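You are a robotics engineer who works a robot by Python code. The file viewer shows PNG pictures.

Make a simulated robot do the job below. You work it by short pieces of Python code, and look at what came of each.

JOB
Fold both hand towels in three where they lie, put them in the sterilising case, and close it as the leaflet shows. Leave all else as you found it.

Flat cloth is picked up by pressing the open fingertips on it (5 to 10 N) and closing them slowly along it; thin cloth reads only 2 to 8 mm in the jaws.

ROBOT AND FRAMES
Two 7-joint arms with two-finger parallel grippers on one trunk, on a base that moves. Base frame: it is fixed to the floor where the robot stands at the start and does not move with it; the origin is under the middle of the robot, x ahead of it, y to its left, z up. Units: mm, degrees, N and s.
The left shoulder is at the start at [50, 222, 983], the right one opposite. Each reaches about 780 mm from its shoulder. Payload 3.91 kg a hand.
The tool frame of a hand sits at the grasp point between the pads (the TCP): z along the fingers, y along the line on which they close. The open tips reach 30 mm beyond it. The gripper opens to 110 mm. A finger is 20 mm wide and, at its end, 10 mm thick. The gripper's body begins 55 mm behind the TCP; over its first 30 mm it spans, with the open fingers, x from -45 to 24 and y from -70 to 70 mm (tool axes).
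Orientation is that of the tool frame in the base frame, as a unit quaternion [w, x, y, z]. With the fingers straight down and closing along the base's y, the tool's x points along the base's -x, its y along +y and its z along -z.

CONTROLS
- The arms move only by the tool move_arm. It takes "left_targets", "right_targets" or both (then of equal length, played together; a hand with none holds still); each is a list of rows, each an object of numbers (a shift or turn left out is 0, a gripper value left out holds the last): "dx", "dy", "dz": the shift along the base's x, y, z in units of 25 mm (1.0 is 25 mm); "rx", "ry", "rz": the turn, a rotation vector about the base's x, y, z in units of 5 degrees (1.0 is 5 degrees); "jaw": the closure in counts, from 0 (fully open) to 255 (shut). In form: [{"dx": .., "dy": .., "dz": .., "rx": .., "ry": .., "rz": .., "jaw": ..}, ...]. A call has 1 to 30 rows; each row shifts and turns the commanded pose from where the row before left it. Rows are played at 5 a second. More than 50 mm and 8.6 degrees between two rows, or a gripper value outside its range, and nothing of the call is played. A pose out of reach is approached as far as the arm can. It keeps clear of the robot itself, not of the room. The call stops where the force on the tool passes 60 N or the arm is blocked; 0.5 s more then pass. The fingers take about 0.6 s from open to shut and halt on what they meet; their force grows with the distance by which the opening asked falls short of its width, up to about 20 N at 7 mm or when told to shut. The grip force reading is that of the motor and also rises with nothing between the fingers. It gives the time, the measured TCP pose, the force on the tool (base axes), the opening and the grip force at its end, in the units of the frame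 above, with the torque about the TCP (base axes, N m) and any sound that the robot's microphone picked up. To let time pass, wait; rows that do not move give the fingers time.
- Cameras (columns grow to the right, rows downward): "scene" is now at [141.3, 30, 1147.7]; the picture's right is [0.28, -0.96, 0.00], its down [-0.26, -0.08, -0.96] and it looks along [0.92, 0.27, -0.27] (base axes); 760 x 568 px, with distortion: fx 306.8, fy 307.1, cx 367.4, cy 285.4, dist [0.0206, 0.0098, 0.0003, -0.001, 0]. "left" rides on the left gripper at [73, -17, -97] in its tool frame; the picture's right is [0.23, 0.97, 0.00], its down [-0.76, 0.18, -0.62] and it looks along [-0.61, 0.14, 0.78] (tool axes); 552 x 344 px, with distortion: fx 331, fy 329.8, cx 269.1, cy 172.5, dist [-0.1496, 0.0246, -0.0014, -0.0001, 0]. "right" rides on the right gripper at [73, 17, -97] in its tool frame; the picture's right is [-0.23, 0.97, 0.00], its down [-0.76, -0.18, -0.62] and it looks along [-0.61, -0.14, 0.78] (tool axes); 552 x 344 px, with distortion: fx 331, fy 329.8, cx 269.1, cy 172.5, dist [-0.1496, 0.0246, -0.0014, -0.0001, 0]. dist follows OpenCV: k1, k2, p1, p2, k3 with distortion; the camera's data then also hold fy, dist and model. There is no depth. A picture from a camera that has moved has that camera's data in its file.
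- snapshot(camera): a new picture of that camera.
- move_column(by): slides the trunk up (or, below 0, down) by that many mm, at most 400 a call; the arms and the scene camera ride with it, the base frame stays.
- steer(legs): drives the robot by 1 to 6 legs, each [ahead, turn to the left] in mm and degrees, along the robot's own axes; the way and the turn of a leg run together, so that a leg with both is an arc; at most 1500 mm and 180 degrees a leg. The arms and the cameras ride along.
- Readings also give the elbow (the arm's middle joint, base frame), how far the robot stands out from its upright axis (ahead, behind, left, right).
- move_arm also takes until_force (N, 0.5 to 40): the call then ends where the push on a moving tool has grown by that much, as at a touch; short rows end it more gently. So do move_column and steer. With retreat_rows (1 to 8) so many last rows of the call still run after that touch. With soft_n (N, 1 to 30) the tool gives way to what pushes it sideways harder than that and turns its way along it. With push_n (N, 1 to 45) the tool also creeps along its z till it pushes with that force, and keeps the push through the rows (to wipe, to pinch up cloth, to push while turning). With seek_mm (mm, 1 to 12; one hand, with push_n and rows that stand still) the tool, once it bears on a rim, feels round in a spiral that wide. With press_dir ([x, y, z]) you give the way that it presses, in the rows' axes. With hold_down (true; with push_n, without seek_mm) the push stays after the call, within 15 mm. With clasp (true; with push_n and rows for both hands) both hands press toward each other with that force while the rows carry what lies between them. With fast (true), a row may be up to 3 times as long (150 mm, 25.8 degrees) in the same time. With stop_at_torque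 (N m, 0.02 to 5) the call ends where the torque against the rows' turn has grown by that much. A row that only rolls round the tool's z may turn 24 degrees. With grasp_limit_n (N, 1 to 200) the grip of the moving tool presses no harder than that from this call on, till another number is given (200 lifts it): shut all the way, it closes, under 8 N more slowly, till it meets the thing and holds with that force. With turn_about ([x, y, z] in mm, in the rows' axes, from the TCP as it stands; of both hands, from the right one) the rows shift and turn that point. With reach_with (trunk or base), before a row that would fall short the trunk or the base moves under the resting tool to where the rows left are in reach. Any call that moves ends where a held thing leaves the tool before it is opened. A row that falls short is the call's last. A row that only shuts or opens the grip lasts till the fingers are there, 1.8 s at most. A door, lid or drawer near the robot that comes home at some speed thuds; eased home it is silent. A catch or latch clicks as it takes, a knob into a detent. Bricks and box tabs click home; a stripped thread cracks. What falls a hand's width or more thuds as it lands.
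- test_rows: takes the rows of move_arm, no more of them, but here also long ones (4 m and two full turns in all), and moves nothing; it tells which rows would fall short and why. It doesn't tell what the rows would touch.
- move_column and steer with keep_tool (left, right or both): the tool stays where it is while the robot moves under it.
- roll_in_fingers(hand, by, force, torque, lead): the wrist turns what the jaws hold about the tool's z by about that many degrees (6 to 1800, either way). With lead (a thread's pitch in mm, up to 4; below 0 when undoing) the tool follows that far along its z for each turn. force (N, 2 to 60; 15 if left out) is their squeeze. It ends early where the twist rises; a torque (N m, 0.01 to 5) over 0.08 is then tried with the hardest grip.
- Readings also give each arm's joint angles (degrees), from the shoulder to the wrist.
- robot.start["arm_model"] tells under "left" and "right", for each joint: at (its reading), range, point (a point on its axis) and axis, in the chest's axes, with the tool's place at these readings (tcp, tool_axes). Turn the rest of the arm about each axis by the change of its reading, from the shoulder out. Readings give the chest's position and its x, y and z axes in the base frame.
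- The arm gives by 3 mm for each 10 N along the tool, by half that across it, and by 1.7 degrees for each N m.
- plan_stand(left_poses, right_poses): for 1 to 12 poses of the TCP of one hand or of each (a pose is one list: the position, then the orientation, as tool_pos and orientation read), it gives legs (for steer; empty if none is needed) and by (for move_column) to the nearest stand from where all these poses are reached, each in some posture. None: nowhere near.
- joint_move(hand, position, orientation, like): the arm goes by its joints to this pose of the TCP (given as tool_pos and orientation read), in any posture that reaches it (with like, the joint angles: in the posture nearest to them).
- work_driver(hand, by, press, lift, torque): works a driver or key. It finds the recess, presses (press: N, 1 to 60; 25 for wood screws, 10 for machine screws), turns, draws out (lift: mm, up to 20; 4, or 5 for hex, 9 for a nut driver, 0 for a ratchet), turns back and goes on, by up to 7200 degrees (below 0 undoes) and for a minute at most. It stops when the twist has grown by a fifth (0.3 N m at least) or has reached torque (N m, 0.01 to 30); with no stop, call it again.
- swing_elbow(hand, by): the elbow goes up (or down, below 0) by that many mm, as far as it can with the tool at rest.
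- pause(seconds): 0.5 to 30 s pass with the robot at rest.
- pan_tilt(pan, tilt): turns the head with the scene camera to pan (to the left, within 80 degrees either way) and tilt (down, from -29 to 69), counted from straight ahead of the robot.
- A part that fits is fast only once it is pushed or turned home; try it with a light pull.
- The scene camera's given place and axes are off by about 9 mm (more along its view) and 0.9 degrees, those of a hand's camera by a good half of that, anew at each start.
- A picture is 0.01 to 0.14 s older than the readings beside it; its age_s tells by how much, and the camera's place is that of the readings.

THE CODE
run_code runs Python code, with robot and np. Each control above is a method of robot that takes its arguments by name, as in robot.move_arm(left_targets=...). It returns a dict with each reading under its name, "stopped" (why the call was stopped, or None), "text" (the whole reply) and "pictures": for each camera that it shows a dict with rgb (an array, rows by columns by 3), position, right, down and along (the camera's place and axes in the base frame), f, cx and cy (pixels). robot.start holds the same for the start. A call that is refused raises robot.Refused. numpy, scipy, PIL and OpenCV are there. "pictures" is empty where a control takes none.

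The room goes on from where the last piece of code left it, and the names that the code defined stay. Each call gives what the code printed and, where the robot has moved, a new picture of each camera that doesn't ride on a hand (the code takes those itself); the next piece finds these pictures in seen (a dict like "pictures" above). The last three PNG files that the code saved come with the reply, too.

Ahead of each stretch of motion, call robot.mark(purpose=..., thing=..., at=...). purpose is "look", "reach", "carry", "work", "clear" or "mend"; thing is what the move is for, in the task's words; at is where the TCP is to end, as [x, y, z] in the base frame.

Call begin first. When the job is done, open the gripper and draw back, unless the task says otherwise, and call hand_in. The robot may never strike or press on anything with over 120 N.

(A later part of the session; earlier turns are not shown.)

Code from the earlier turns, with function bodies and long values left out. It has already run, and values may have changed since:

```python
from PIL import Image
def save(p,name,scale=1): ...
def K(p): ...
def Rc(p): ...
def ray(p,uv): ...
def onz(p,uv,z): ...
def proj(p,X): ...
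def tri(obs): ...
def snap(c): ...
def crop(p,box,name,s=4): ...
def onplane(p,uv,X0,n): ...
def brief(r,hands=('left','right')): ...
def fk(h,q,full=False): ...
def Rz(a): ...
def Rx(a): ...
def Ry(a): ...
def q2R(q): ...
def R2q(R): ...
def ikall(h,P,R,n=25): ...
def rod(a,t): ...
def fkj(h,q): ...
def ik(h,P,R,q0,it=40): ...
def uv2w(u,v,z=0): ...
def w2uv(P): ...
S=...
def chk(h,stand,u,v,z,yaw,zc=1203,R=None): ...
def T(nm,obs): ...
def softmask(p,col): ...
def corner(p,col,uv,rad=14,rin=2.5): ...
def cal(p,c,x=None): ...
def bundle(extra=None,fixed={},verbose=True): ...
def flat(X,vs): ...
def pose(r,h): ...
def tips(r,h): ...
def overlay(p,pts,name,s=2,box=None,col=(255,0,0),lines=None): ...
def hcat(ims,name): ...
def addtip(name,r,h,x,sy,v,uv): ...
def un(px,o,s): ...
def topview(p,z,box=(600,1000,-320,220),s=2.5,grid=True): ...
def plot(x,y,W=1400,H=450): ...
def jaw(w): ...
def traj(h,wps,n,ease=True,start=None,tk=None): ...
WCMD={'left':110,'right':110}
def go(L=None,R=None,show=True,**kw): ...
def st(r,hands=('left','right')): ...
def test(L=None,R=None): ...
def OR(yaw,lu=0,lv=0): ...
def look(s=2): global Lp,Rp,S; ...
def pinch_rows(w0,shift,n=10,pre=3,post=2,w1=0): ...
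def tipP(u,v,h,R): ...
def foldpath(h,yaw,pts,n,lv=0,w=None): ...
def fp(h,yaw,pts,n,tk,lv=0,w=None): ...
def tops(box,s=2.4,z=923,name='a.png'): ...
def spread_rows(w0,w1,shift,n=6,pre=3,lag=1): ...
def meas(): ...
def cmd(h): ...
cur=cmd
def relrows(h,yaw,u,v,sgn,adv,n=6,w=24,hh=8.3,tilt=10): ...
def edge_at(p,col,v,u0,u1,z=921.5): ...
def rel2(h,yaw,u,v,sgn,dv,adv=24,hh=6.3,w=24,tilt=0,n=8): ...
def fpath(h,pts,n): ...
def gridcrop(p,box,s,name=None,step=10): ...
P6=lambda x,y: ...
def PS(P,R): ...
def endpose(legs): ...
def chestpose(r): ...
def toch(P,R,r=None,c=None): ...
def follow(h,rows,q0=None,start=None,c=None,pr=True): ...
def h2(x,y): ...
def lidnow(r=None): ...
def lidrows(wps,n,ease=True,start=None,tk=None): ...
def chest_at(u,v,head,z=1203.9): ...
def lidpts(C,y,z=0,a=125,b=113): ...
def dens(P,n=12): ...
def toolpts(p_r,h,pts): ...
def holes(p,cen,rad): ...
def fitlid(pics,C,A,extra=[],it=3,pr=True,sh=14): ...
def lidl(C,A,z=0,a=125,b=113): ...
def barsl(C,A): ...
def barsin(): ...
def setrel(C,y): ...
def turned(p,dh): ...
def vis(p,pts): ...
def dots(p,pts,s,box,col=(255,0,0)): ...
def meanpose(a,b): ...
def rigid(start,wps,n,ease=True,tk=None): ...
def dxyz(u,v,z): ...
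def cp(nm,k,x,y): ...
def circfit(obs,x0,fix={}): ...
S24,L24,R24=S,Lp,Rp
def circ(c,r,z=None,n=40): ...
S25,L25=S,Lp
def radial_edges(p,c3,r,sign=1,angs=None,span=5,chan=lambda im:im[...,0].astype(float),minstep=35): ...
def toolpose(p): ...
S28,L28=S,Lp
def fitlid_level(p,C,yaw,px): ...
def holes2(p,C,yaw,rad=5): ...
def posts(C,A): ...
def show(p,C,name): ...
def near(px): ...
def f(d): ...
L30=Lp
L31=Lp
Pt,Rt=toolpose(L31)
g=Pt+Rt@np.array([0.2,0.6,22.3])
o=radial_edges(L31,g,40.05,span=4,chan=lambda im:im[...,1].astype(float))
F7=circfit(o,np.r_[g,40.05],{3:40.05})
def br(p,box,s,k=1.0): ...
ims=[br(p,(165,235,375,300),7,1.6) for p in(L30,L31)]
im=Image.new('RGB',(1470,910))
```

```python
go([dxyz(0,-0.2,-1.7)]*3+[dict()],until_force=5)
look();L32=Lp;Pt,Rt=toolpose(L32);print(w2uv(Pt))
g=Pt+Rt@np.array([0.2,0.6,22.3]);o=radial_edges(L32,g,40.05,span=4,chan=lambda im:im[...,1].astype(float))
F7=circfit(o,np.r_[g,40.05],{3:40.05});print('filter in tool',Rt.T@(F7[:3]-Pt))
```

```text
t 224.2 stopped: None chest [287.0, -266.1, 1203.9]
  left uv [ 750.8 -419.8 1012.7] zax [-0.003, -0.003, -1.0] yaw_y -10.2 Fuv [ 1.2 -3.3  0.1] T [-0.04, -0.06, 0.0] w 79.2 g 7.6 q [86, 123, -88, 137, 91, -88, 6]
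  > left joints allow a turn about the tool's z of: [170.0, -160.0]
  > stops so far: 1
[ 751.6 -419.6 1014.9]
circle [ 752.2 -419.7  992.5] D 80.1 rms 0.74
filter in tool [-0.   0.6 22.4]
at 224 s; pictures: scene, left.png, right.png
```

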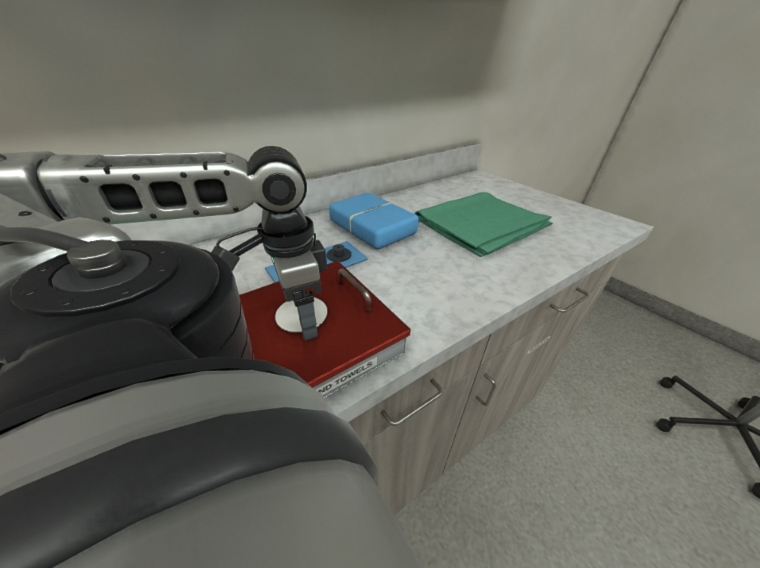

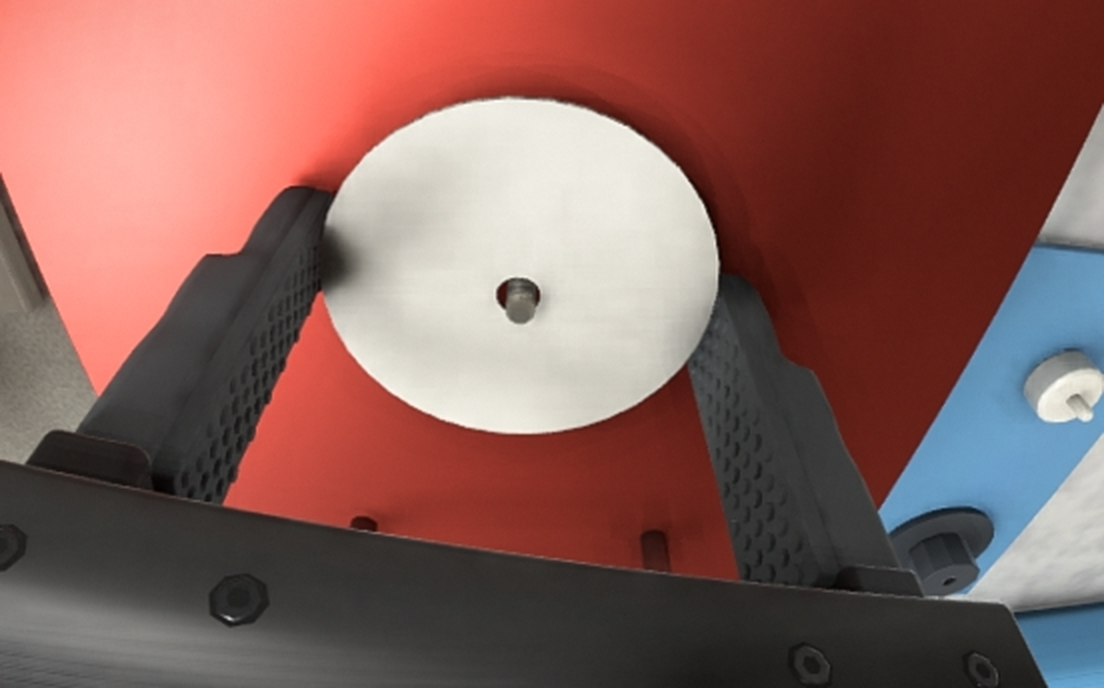

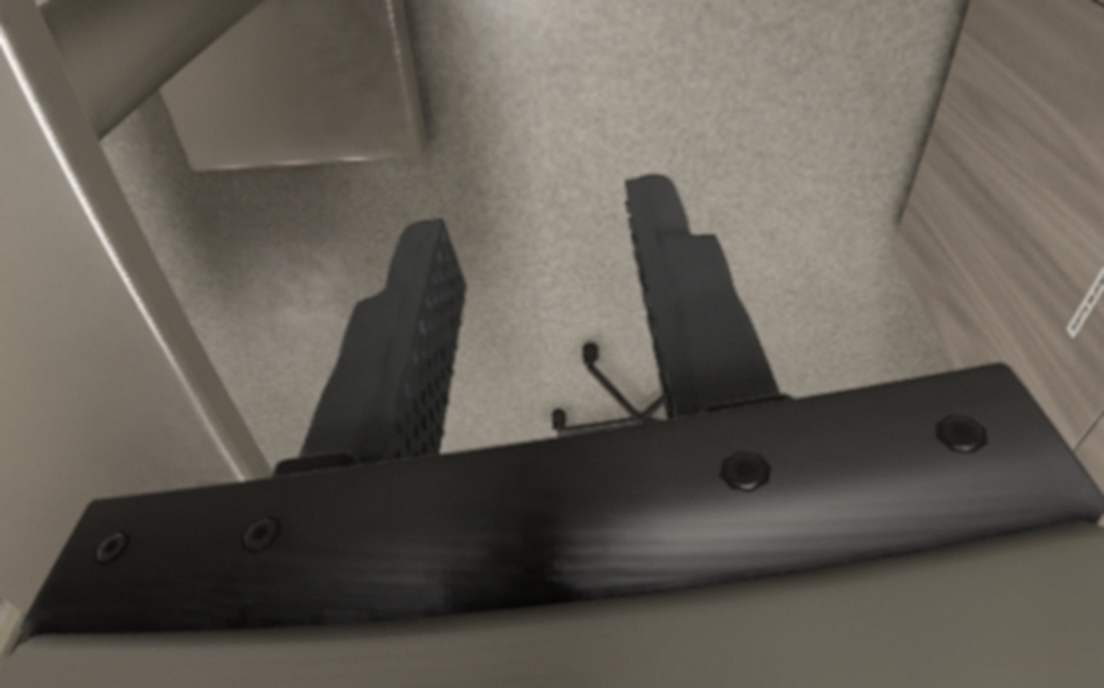

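```python
k7=lambda x,y:(212+(x-700+.5)/7-.5,180+(y+.5)/7-.5)
cs=onz(L25,[k7(*q) for q in((909,421),(978,383),(1081,383),(1160,418),(1189,474),(1160,526),(1092,557),(1000,557),(925,528),(893,476))],946.3)
cen=cs.mean(0);print(w2uv(cen));dd=np.array([w2uv(c-cen) for c in cs]);an=np.degrees(np.arctan2(dd[:,1],dd[:,0]));print(an,np.hypot(dd[:,0],dd[:,1]))
ph=np.degrees(np.angle(np.exp(1j*np.radians(an)*10).mean()))/10;print('corner phase',ph)
YR=-90+ph-18;print(YR)
RRe=OR(YR);PRe=uv2w(961.3,-602.8,992)
P,R=Pt,Rt
robot.mark(purpose='clear',thing='filter of the sterilising case',at=[float(x) for x in P+[0,0,42]])
go([dxyz(0.3,-1.0,-0.6),dict(jaw=jaw(92))],show=False)
WCMD['left']=92
robot.mark(purpose='reach',thing='retainer of the sterilising case',at=[float(x) for x in uv2w(961,-603,960)])
P=P+uv2w(0.3,-1,-0.6)
L=traj('left',[(P+uv2w(4,-2,30),R,92),(uv2w(800,-450,1062),R,80),(uv2w(915,-572,1045),RRe,58),(PRe,RRe,52)],16,start=(P,R),tk=[0.17,0.36,0.76,1])
test(L);go(L)
look();S33,L33=S,Lp
crop(S33,(235,230,425,380),'a.png',6)
```

```text
[ 960.5 -601.2  946.3]
[ 144.8  109.6   71.2   35.2   -0.9  -36.3  -71.  -108.9 -144.3 -179.9] [14.9 15.1 14.8 14.9 14.9 14.8 14.7 14.5 14.9 14.5]
corner phase -0.04645892414017967
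-108.04645892414018
every row is in reach
t 228.5 stopped: None chest [286.9, -265.9, 1203.9]
  left uv [ 959.7 -603.   991.8] zax [-0.003, 0.003, -1.0] yaw_y -18.0 Fuv [-1.1 -0.4 -0.8] T [-0.01, 0.0, 0.03] w 52.4 g 0.1 q [78, 82, -80, 59, 90, -88, -40]
  > left joints allow a turn about the tool's z of: [130.0, -210.0]
  > stops so far: 1
at 228 s; pictures: scene, left.png, right.png, a.png
```

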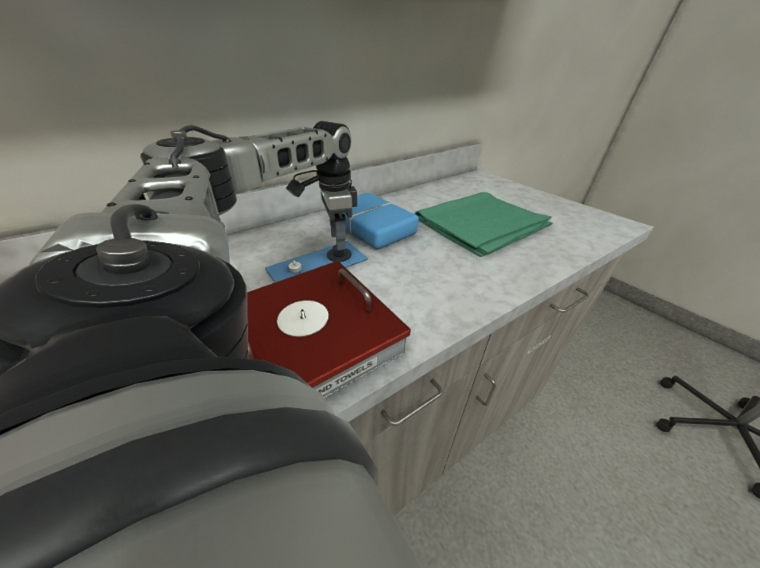

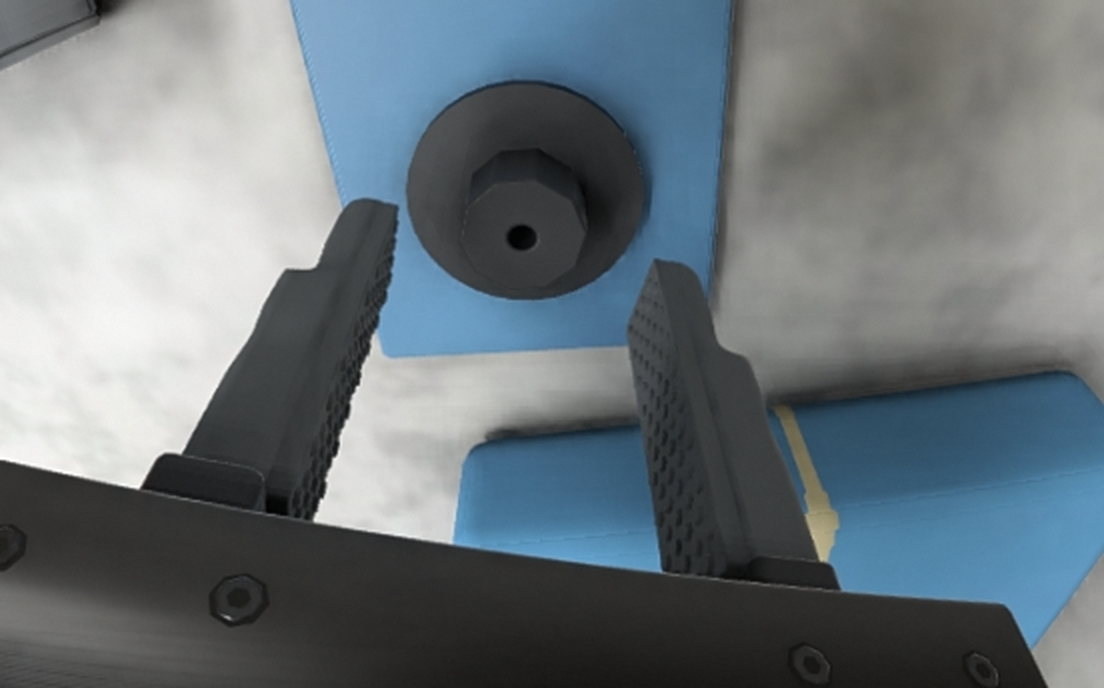

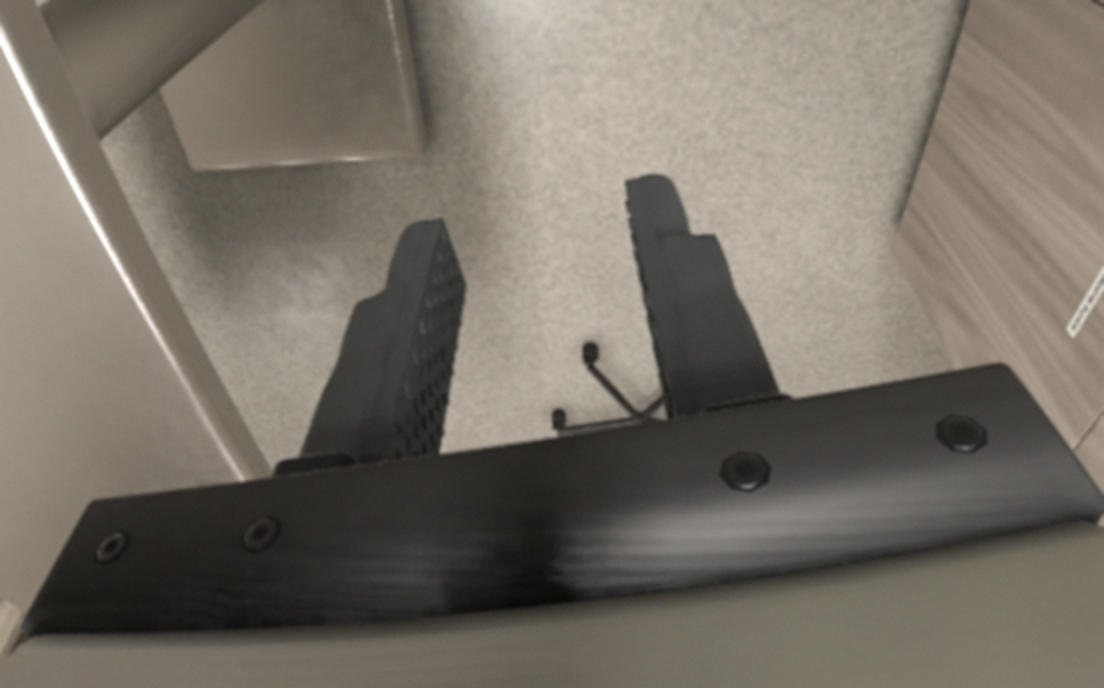

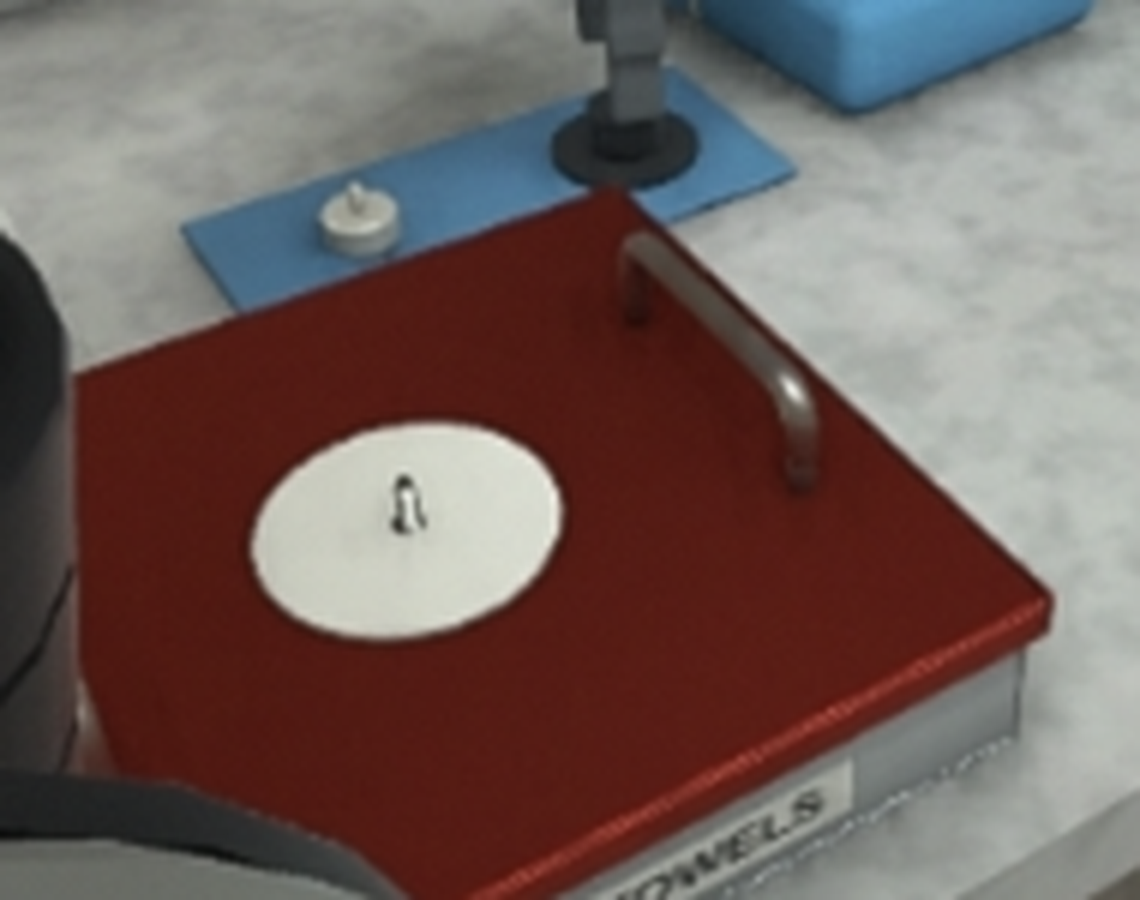

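```python
Pt,Rt=toolpose(L33);print(w2uv(Pt))
bl=lambda im:im[...,2].astype(float)
g=uv2w(961,-602.5,927)
o33=radial_edges(L33,g,30,sign=-1,angs=np.arange(0,360,6),span=4,chan=bl)
# far half = top edge of flange, near half = its bottom edge
far=[o for o in o33 if o[1][1]>105];nearo=[o for o in o33 if o[1][1]<70]
print(len(far),len(nearo))
a=circfit(far,np.r_[g,30],{3:30});print('flange top in tool',Rt.T@(a[:3]-Pt))
b=circfit(nearo,np.r_[g,30],{3:30});print('flange bottom in tool',Rt.T@(b[:3]-Pt))
RT3=T('hole',[(L33,h2(521,237)),(L25,h2(519,497)),(L28,h2(931,452)),(L24,h2(883,247))])
print('hole in tool',Rt.T@(onz(L33,[h2(521,237)],RT3[2])[0]-Pt))
br(L33,(195,30,335,160),8,2.3).save('a.png')
```

```text
[ 961.1 -601.8  991.9]
29 17
circle [ 961.9 -601.1  928.5] D 60.0 rms 0.73
flange top in tool [ 0.6  0.7 63.4]
circle [ 961.7 -602.4  922.6] D 60.0 rms 0.17
flange bottom in tool [-0.8  0.9 69.3]
hole [ 857.1 -742.6  946.3] uv [ 960.6 -602.7  946.3] [array([-1.9,  2.6]), array([1. , 0.5]), array([ 0.4, -0.1]), array([-0.2, -1.4])]
hole in tool [ 0.3  0.5 45.6]
at 228 s; pictures: a.png
```

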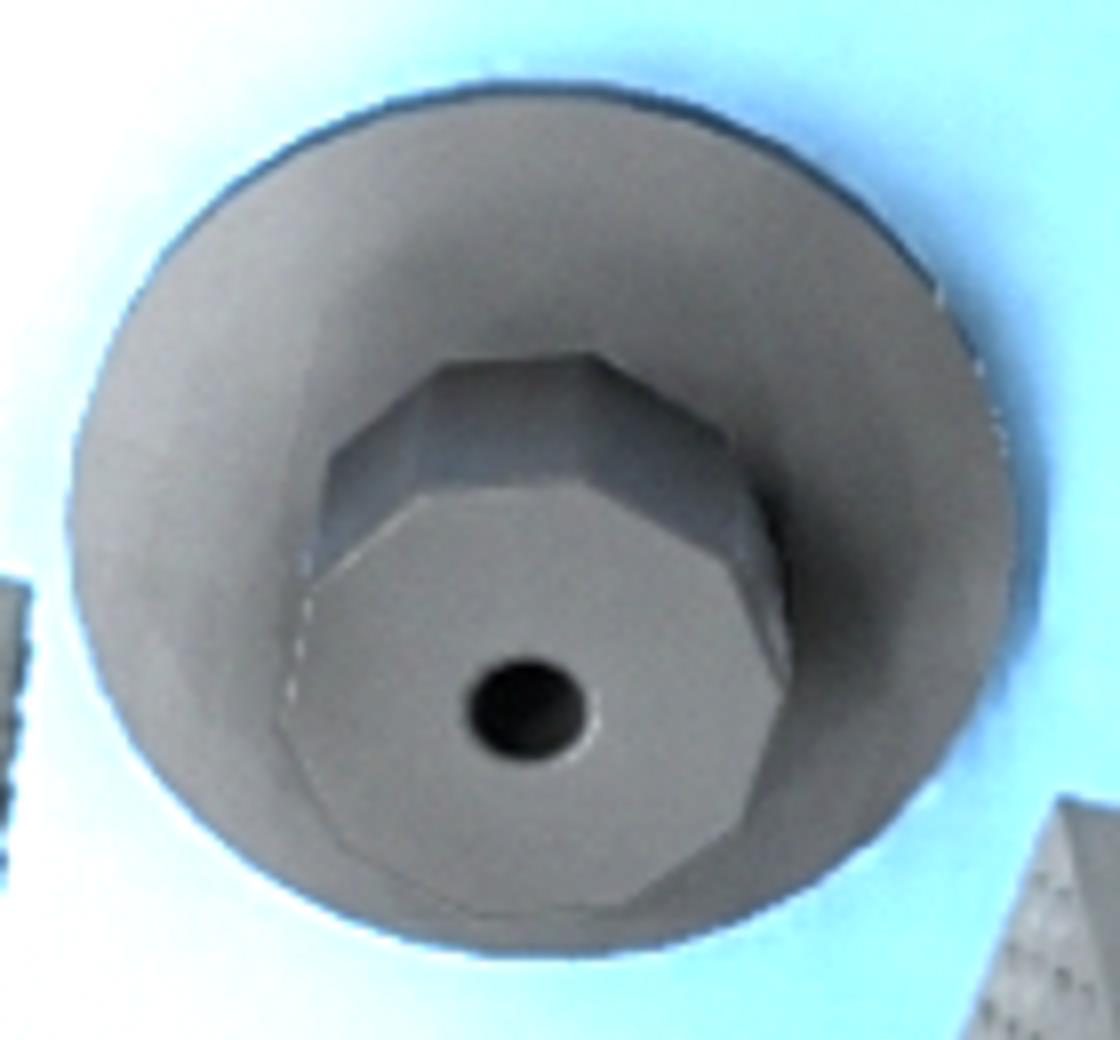

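```python
step=Rt@np.array([0.2,0.3,32.3]);P,R=Pt,Rt
robot.mark(purpose='reach',thing='retainer of the sterilising case',at=[float(x) for x in P+step])
L=traj('left',[(P+step*0.5,R,46),(P+step,R,38)],5,start=(P,R))
go(L+[dict(jaw=255),dict(),dict()],grasp_limit_n=200)
look();L34=Lp;Pt,Rt=toolpose(L34);print(w2uv(Pt))
br(L34,(185,55,335,205),7,2.3).save('a.png')
```

```text
t 230.8 stopped: None chest [286.6, -265.6, 1203.9]
  left uv [ 960.3 -600.7  959.6] zax [-0.0, -0.003, -1.0] yaw_y -17.6 Fuv [-0.1 -0.2  4.8] T [0.0, 0.06, 0.03] w 29.0 g 20.1 q [73, 81, -81, 58, 92, -82, -40]
  > left_mean force: [-0.03, -0.01, 4.79]
  > right_mean force: [0.23, -0.17, 0.07]
  > left joints allow a turn about the tool's z of: [130.0, -210.0]
  > stops so far: 1
[ 961.4 -602.8  960.6]
at 231 s; pictures: scene, left.png, right.png, a.png
```

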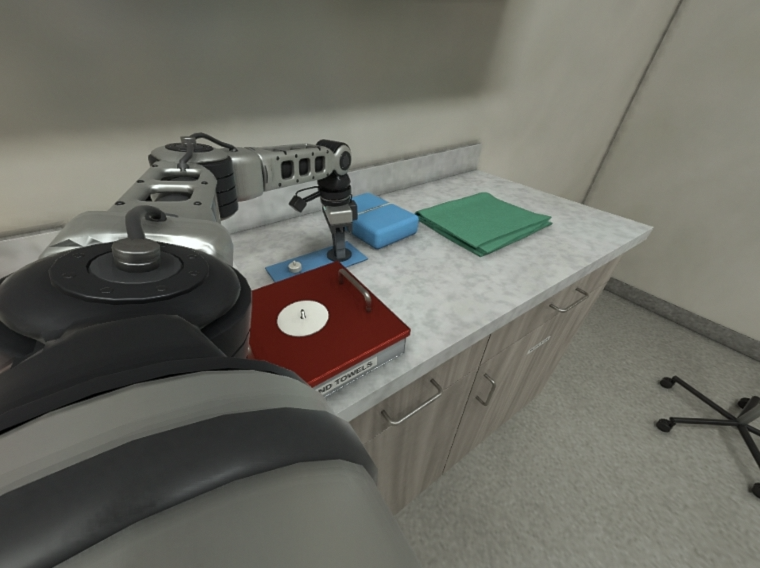

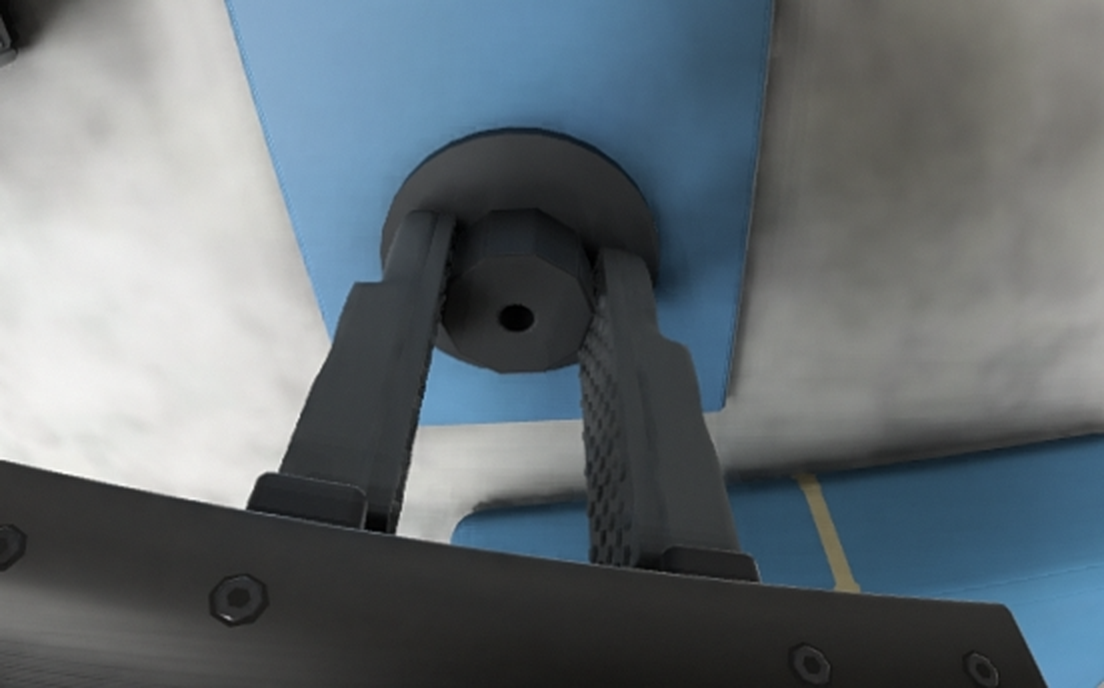

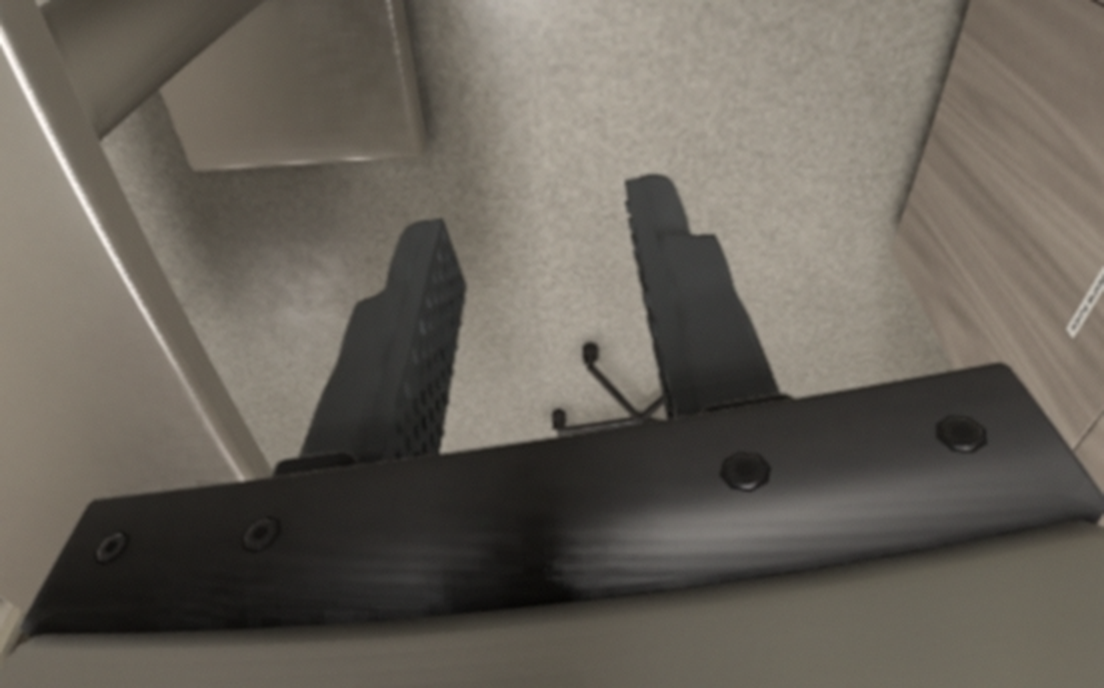

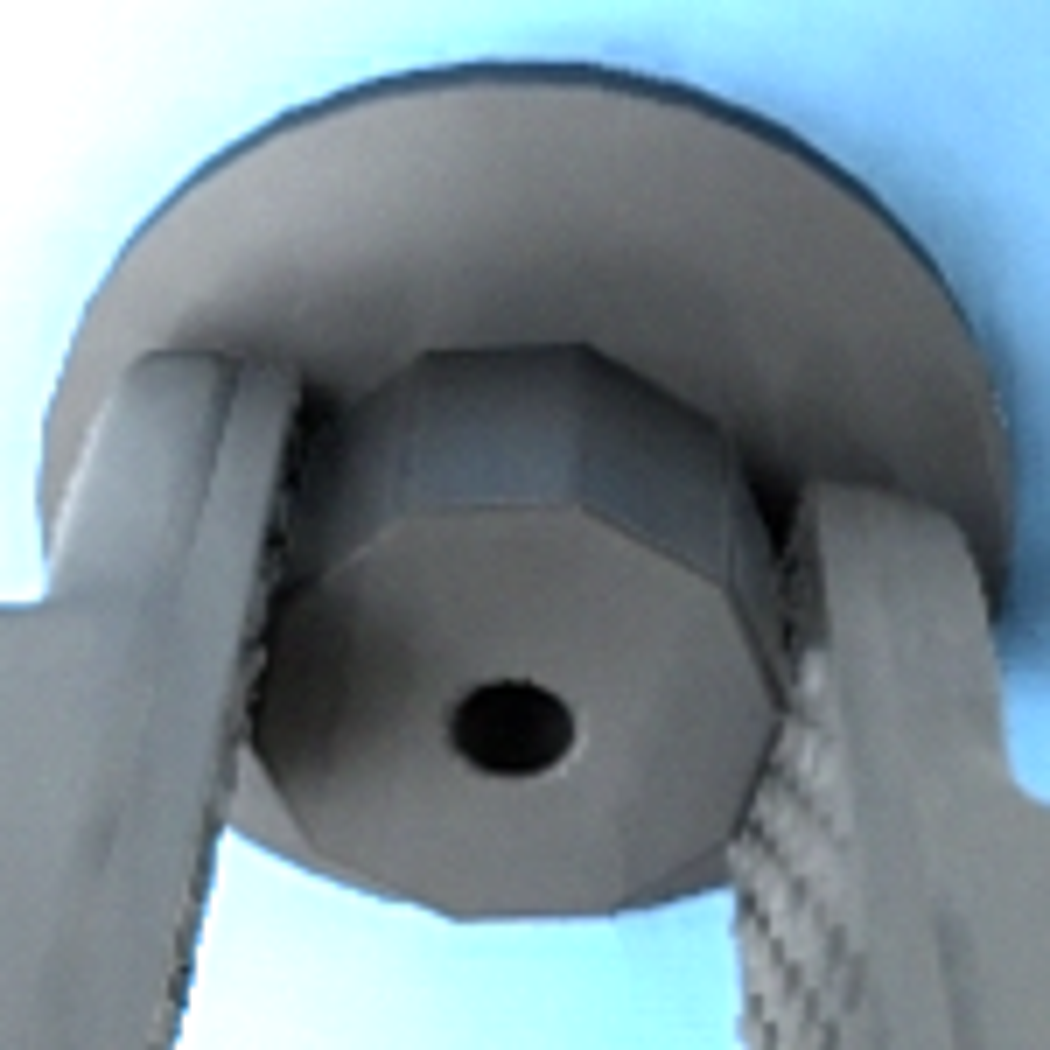

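```python
P,R=cur('left');P=Pt-[0,0,1.5];R=Rt
L=traj('left',[(P+uv2w(-3,3,30),R),(uv2w(905,-550,1056),R),(uv2w(820,-478,1062),R),(uv2w(765,-458,1041),OR(-108))],16,start=(P,R))
test(L)
robot.mark(purpose='carry',thing='retainer of the sterilising case',at=[float(x) for x in uv2w(751.5,-421.7,1020)])
go(L)
look();S35,L35=S,Lp;Pt,Rt=toolpose(L35);print(w2uv(Pt))
br(L35,(130,0,370,200),5,1.3).save('a.png')
```

```text
every row is in reach
t 234.4 stopped: None chest [286.9, -265.4, 1204.7]
  left uv [ 763.7 -458.  1039.8] zax [0.0, 0.0, -1.0] yaw_y -17.8 Fuv [-0.1 -0.3  0.3] T [0.01, -0.01, 0.02] w 29.0 g 20.1 q [86, 114, -82, 129, 94, -93, -1]
  > left joints allow a turn about the tool's z of: [170.0, -170.0]
  > stops so far: 1
[ 765.3 -457.2 1039.9]
at 234 s; pictures: scene, left.png, right.png, a.png
```

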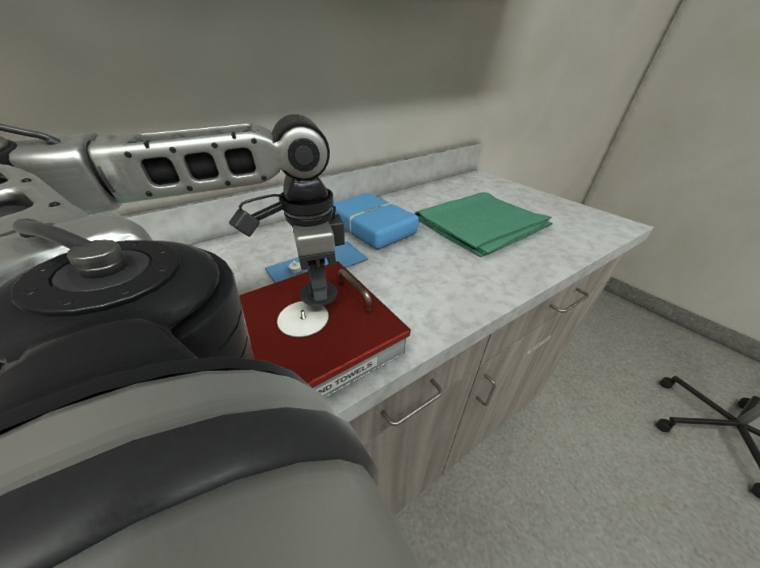

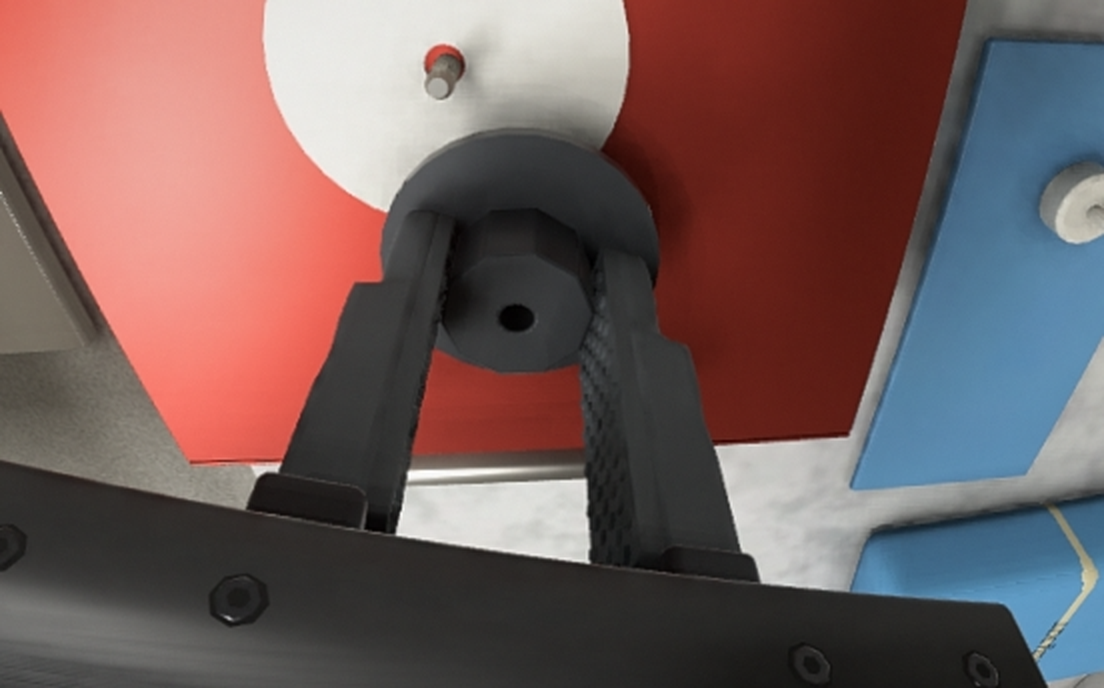

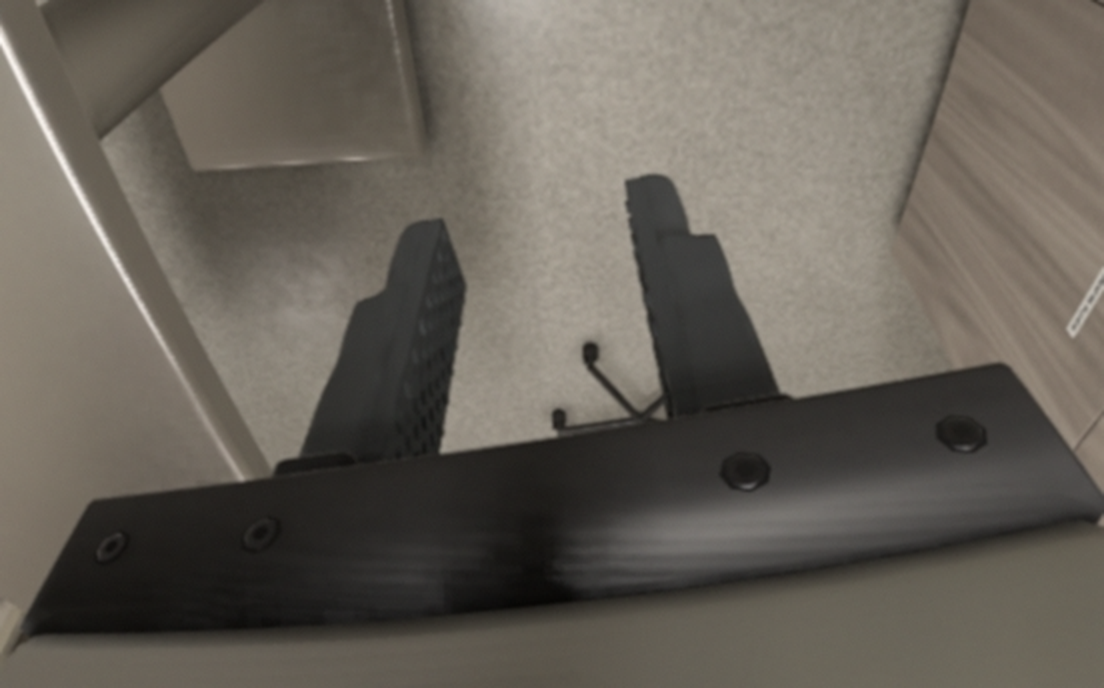

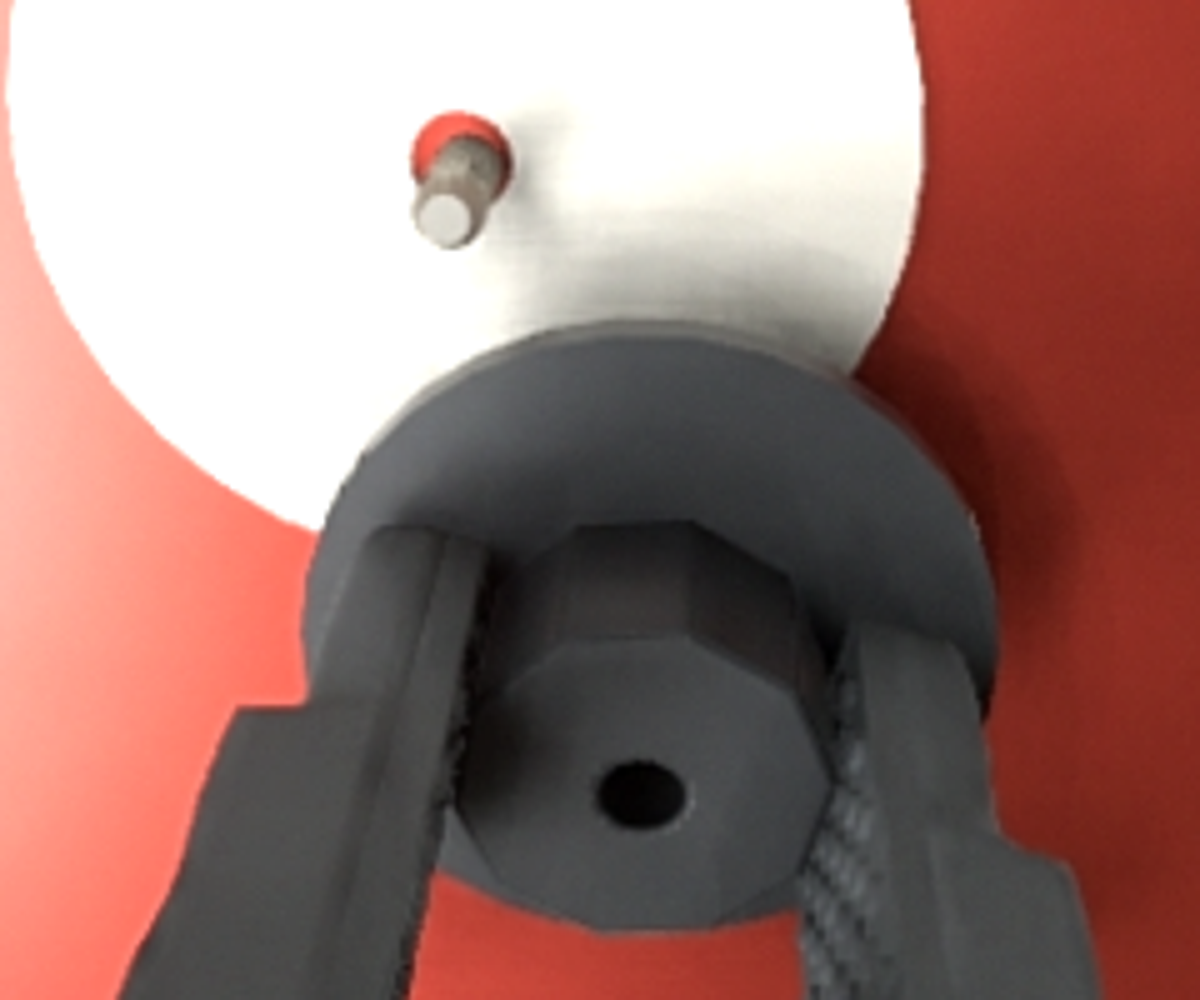

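```python
gr=lambda im:im[...,1].astype(float)
def tl(X): return Rt.T@(np.array(X)-Pt)
g=uv2w(751.5,-420.5,983.5)
o=radial_edges(L35,g,40.05,angs=np.arange(0,360,4),span=5,chan=gr);o=[x for x in o if not(192<x[1][0]<303 and x[1][1]>55)];print(len(o))
FF=circfit(o,np.r_[g,40.05],{3:40.05});print('filter in tool',tl(FF[:3]))
k5=lambda x,y:(130+(x+.5)/5-.5,(y+.5)/5-.5)
for hgt in(13,14.2,15.5): print(hgt,'pin top',tl(onz(L35,[k5(445,220)],FF[2]+hgt)[0]))
pb=onz(L35,[k5(467.5,134),k5(504,172)],FF[2]-1.3);print('pin base near edge / side',tl(pb[0]),tl(pb[1]))
print('filter hole',tl(onz(L35,[k5(462,160)],FF[2])[0]))
# retainer
k7b=lambda x,y:(185+(x+.5)/7-.5,55+(y+.5)/7-.5)
top=[(L35,k7b(*q)) for q in((310,588),(402,508),(577,501),(727,581),(786,718),(612,914),(452,918),(322,857),(249,742))]
kt=circfit(top,np.r_[Pt+Rt@np.array([0,0,14]),14.8],{3:14.8});print('knob top',tl(kt[:3]))
fl=[(L35,k7b(*q)) for q in((42,520),(48,420),(100,290),(180,198),(300,122),(420,88),(540,82),(680,106),(820,183),(930,290),(1000,430),(1016,540),(1003,610),(232,826),(330,876),(430,910),(660,905),(728,885))]
ft_=circfit(fl,np.r_[Pt+Rt@np.array([0,0,32]),30],{3:30});print('flange top',tl(ft_[:3]))
for z in(13,14,15): print('bore',z,tl(onz(L35,[k7b(513,728)],(Pt+Rt@np.array([0,0,z]))[2])[0]))
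```

```text
32
circle [ 751.9 -420.7  980.3] D 80.1 rms 0.16
filter in tool [ 30.7 -23.8  59.7]
13 pin top [ 29.7 -23.2  46.7]
14.2 pin top [ 30.1 -23.1  45.5]
15.5 pin top [ 30.6 -23.   44.2]
pin base near edge / side [ 32.9 -23.7  61. ] [ 30.3 -20.   61. ]
filter hole [ 30.9 -23.7  59.7]
circle [ 765.9 -457.8 1024.4] D 29.6 rms 0.71
knob top [-0.3  0.8 15.6]
circle [ 765.7 -458.1 1005.7] D 60.0 rms 0.54
flange top [-0.7  0.7 34.3]
bore 13 [ 1.4  0.4 13. ]
bore 14 [ 0.7  0.5 14. ]
bore 15 [-0.1  0.6 15. ]
at 234 s; pictures: none, as the robot has not moved
```

```python
FF=circfit(o,np.r_[g,39.3],{3:39.3});print('filter in tool',tl(FF[:3]))
pin=onz(L35,[k5(445,220)],FF[2]+14.2)[0];print('pin top',tl(pin),w2uv(pin));PINOFF=pin-FF[:3];print('pin from filter centre',w2uv(PINOFF))
ft_=circfit(fl,np.r_[Pt+Rt@np.array([0,0,32]),29.5],{3:29.5});print('flange top',tl(ft_[:3]))
BORE=np.array([0.6,0.5,36.0])
step=pin-(Pt+Rt@(BORE+[0,0,3.0]));print(w2uv(step))
P,R=Pt,Rt
L=traj('left',[(P+np.r_[step[:2]*0.8,step[2]*0.3],R),(P+step,R)],6,start=(P,R))+[dict()]
robot.mark(purpose='carry',thing='retainer of the sterilising case',at=[float(x) for x in uv2w(751.5,-421.7,1020)])
go(L)
look();S36,L36=S,Lp;Pt,Rt=toolpose(L36);print(w2uv(Pt))
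o36=radial_edges(L36,FF[:3],39.3,angs=np.arange(0,360,3),span=4,chan=gr,minstep=60)
F8=circfit(o36,FF,{3:39.3});print(len(o36),'filter',tl(F8[:3]),'pin',tl(F8[:3]+PINOFF))
overlay(L36,[onz(L36,[x[1]],F8[2])[0] for x in o36],'a.png',5,(150,10,370,210),lines=[circ(F8,39.3)])
```

```text
circle [ 752.4 -420.   983. ] D 78.6 rms 0.16
filter in tool [ 31.5 -23.5  57. ]
pin top [ 31.  -22.8  42.8] [ 752.9 -420.6  997.2]
pin from filter centre [ 0.5 -0.6 14.2]
circle [ 765.9 -456.8 1007.7] D 59.0 rms 0.54
flange top [ 0.5  0.5 32.3]
[-13.   36.1  -3.7]
t 235.9 stopped: None chest [286.9, -265.3, 1204.6]
  left uv [ 752.5 -421.  1036.6] zax [0.001, -0.002, -1.0] yaw_y -18.0 Fuv [ 0.4 -0.4 -1.2] T [0.0, 0.01, -0.01] w 29.0 g 20.5 q [87, 122, -83, 136, 94, -92, -2]
  > left joints allow a turn about the tool's z of: [170.0, -170.0]
  > stops so far: 1
[ 753.1 -420.5 1037.9]
circle [ 752.1 -418.6  984.4] D 78.6 rms 0.18
71 filter [ 1.3 -1.5 53.5] pin [ 0.9 -0.8 39.3]
at 236 s; pictures: scene, left.png, right.png, a.png
```

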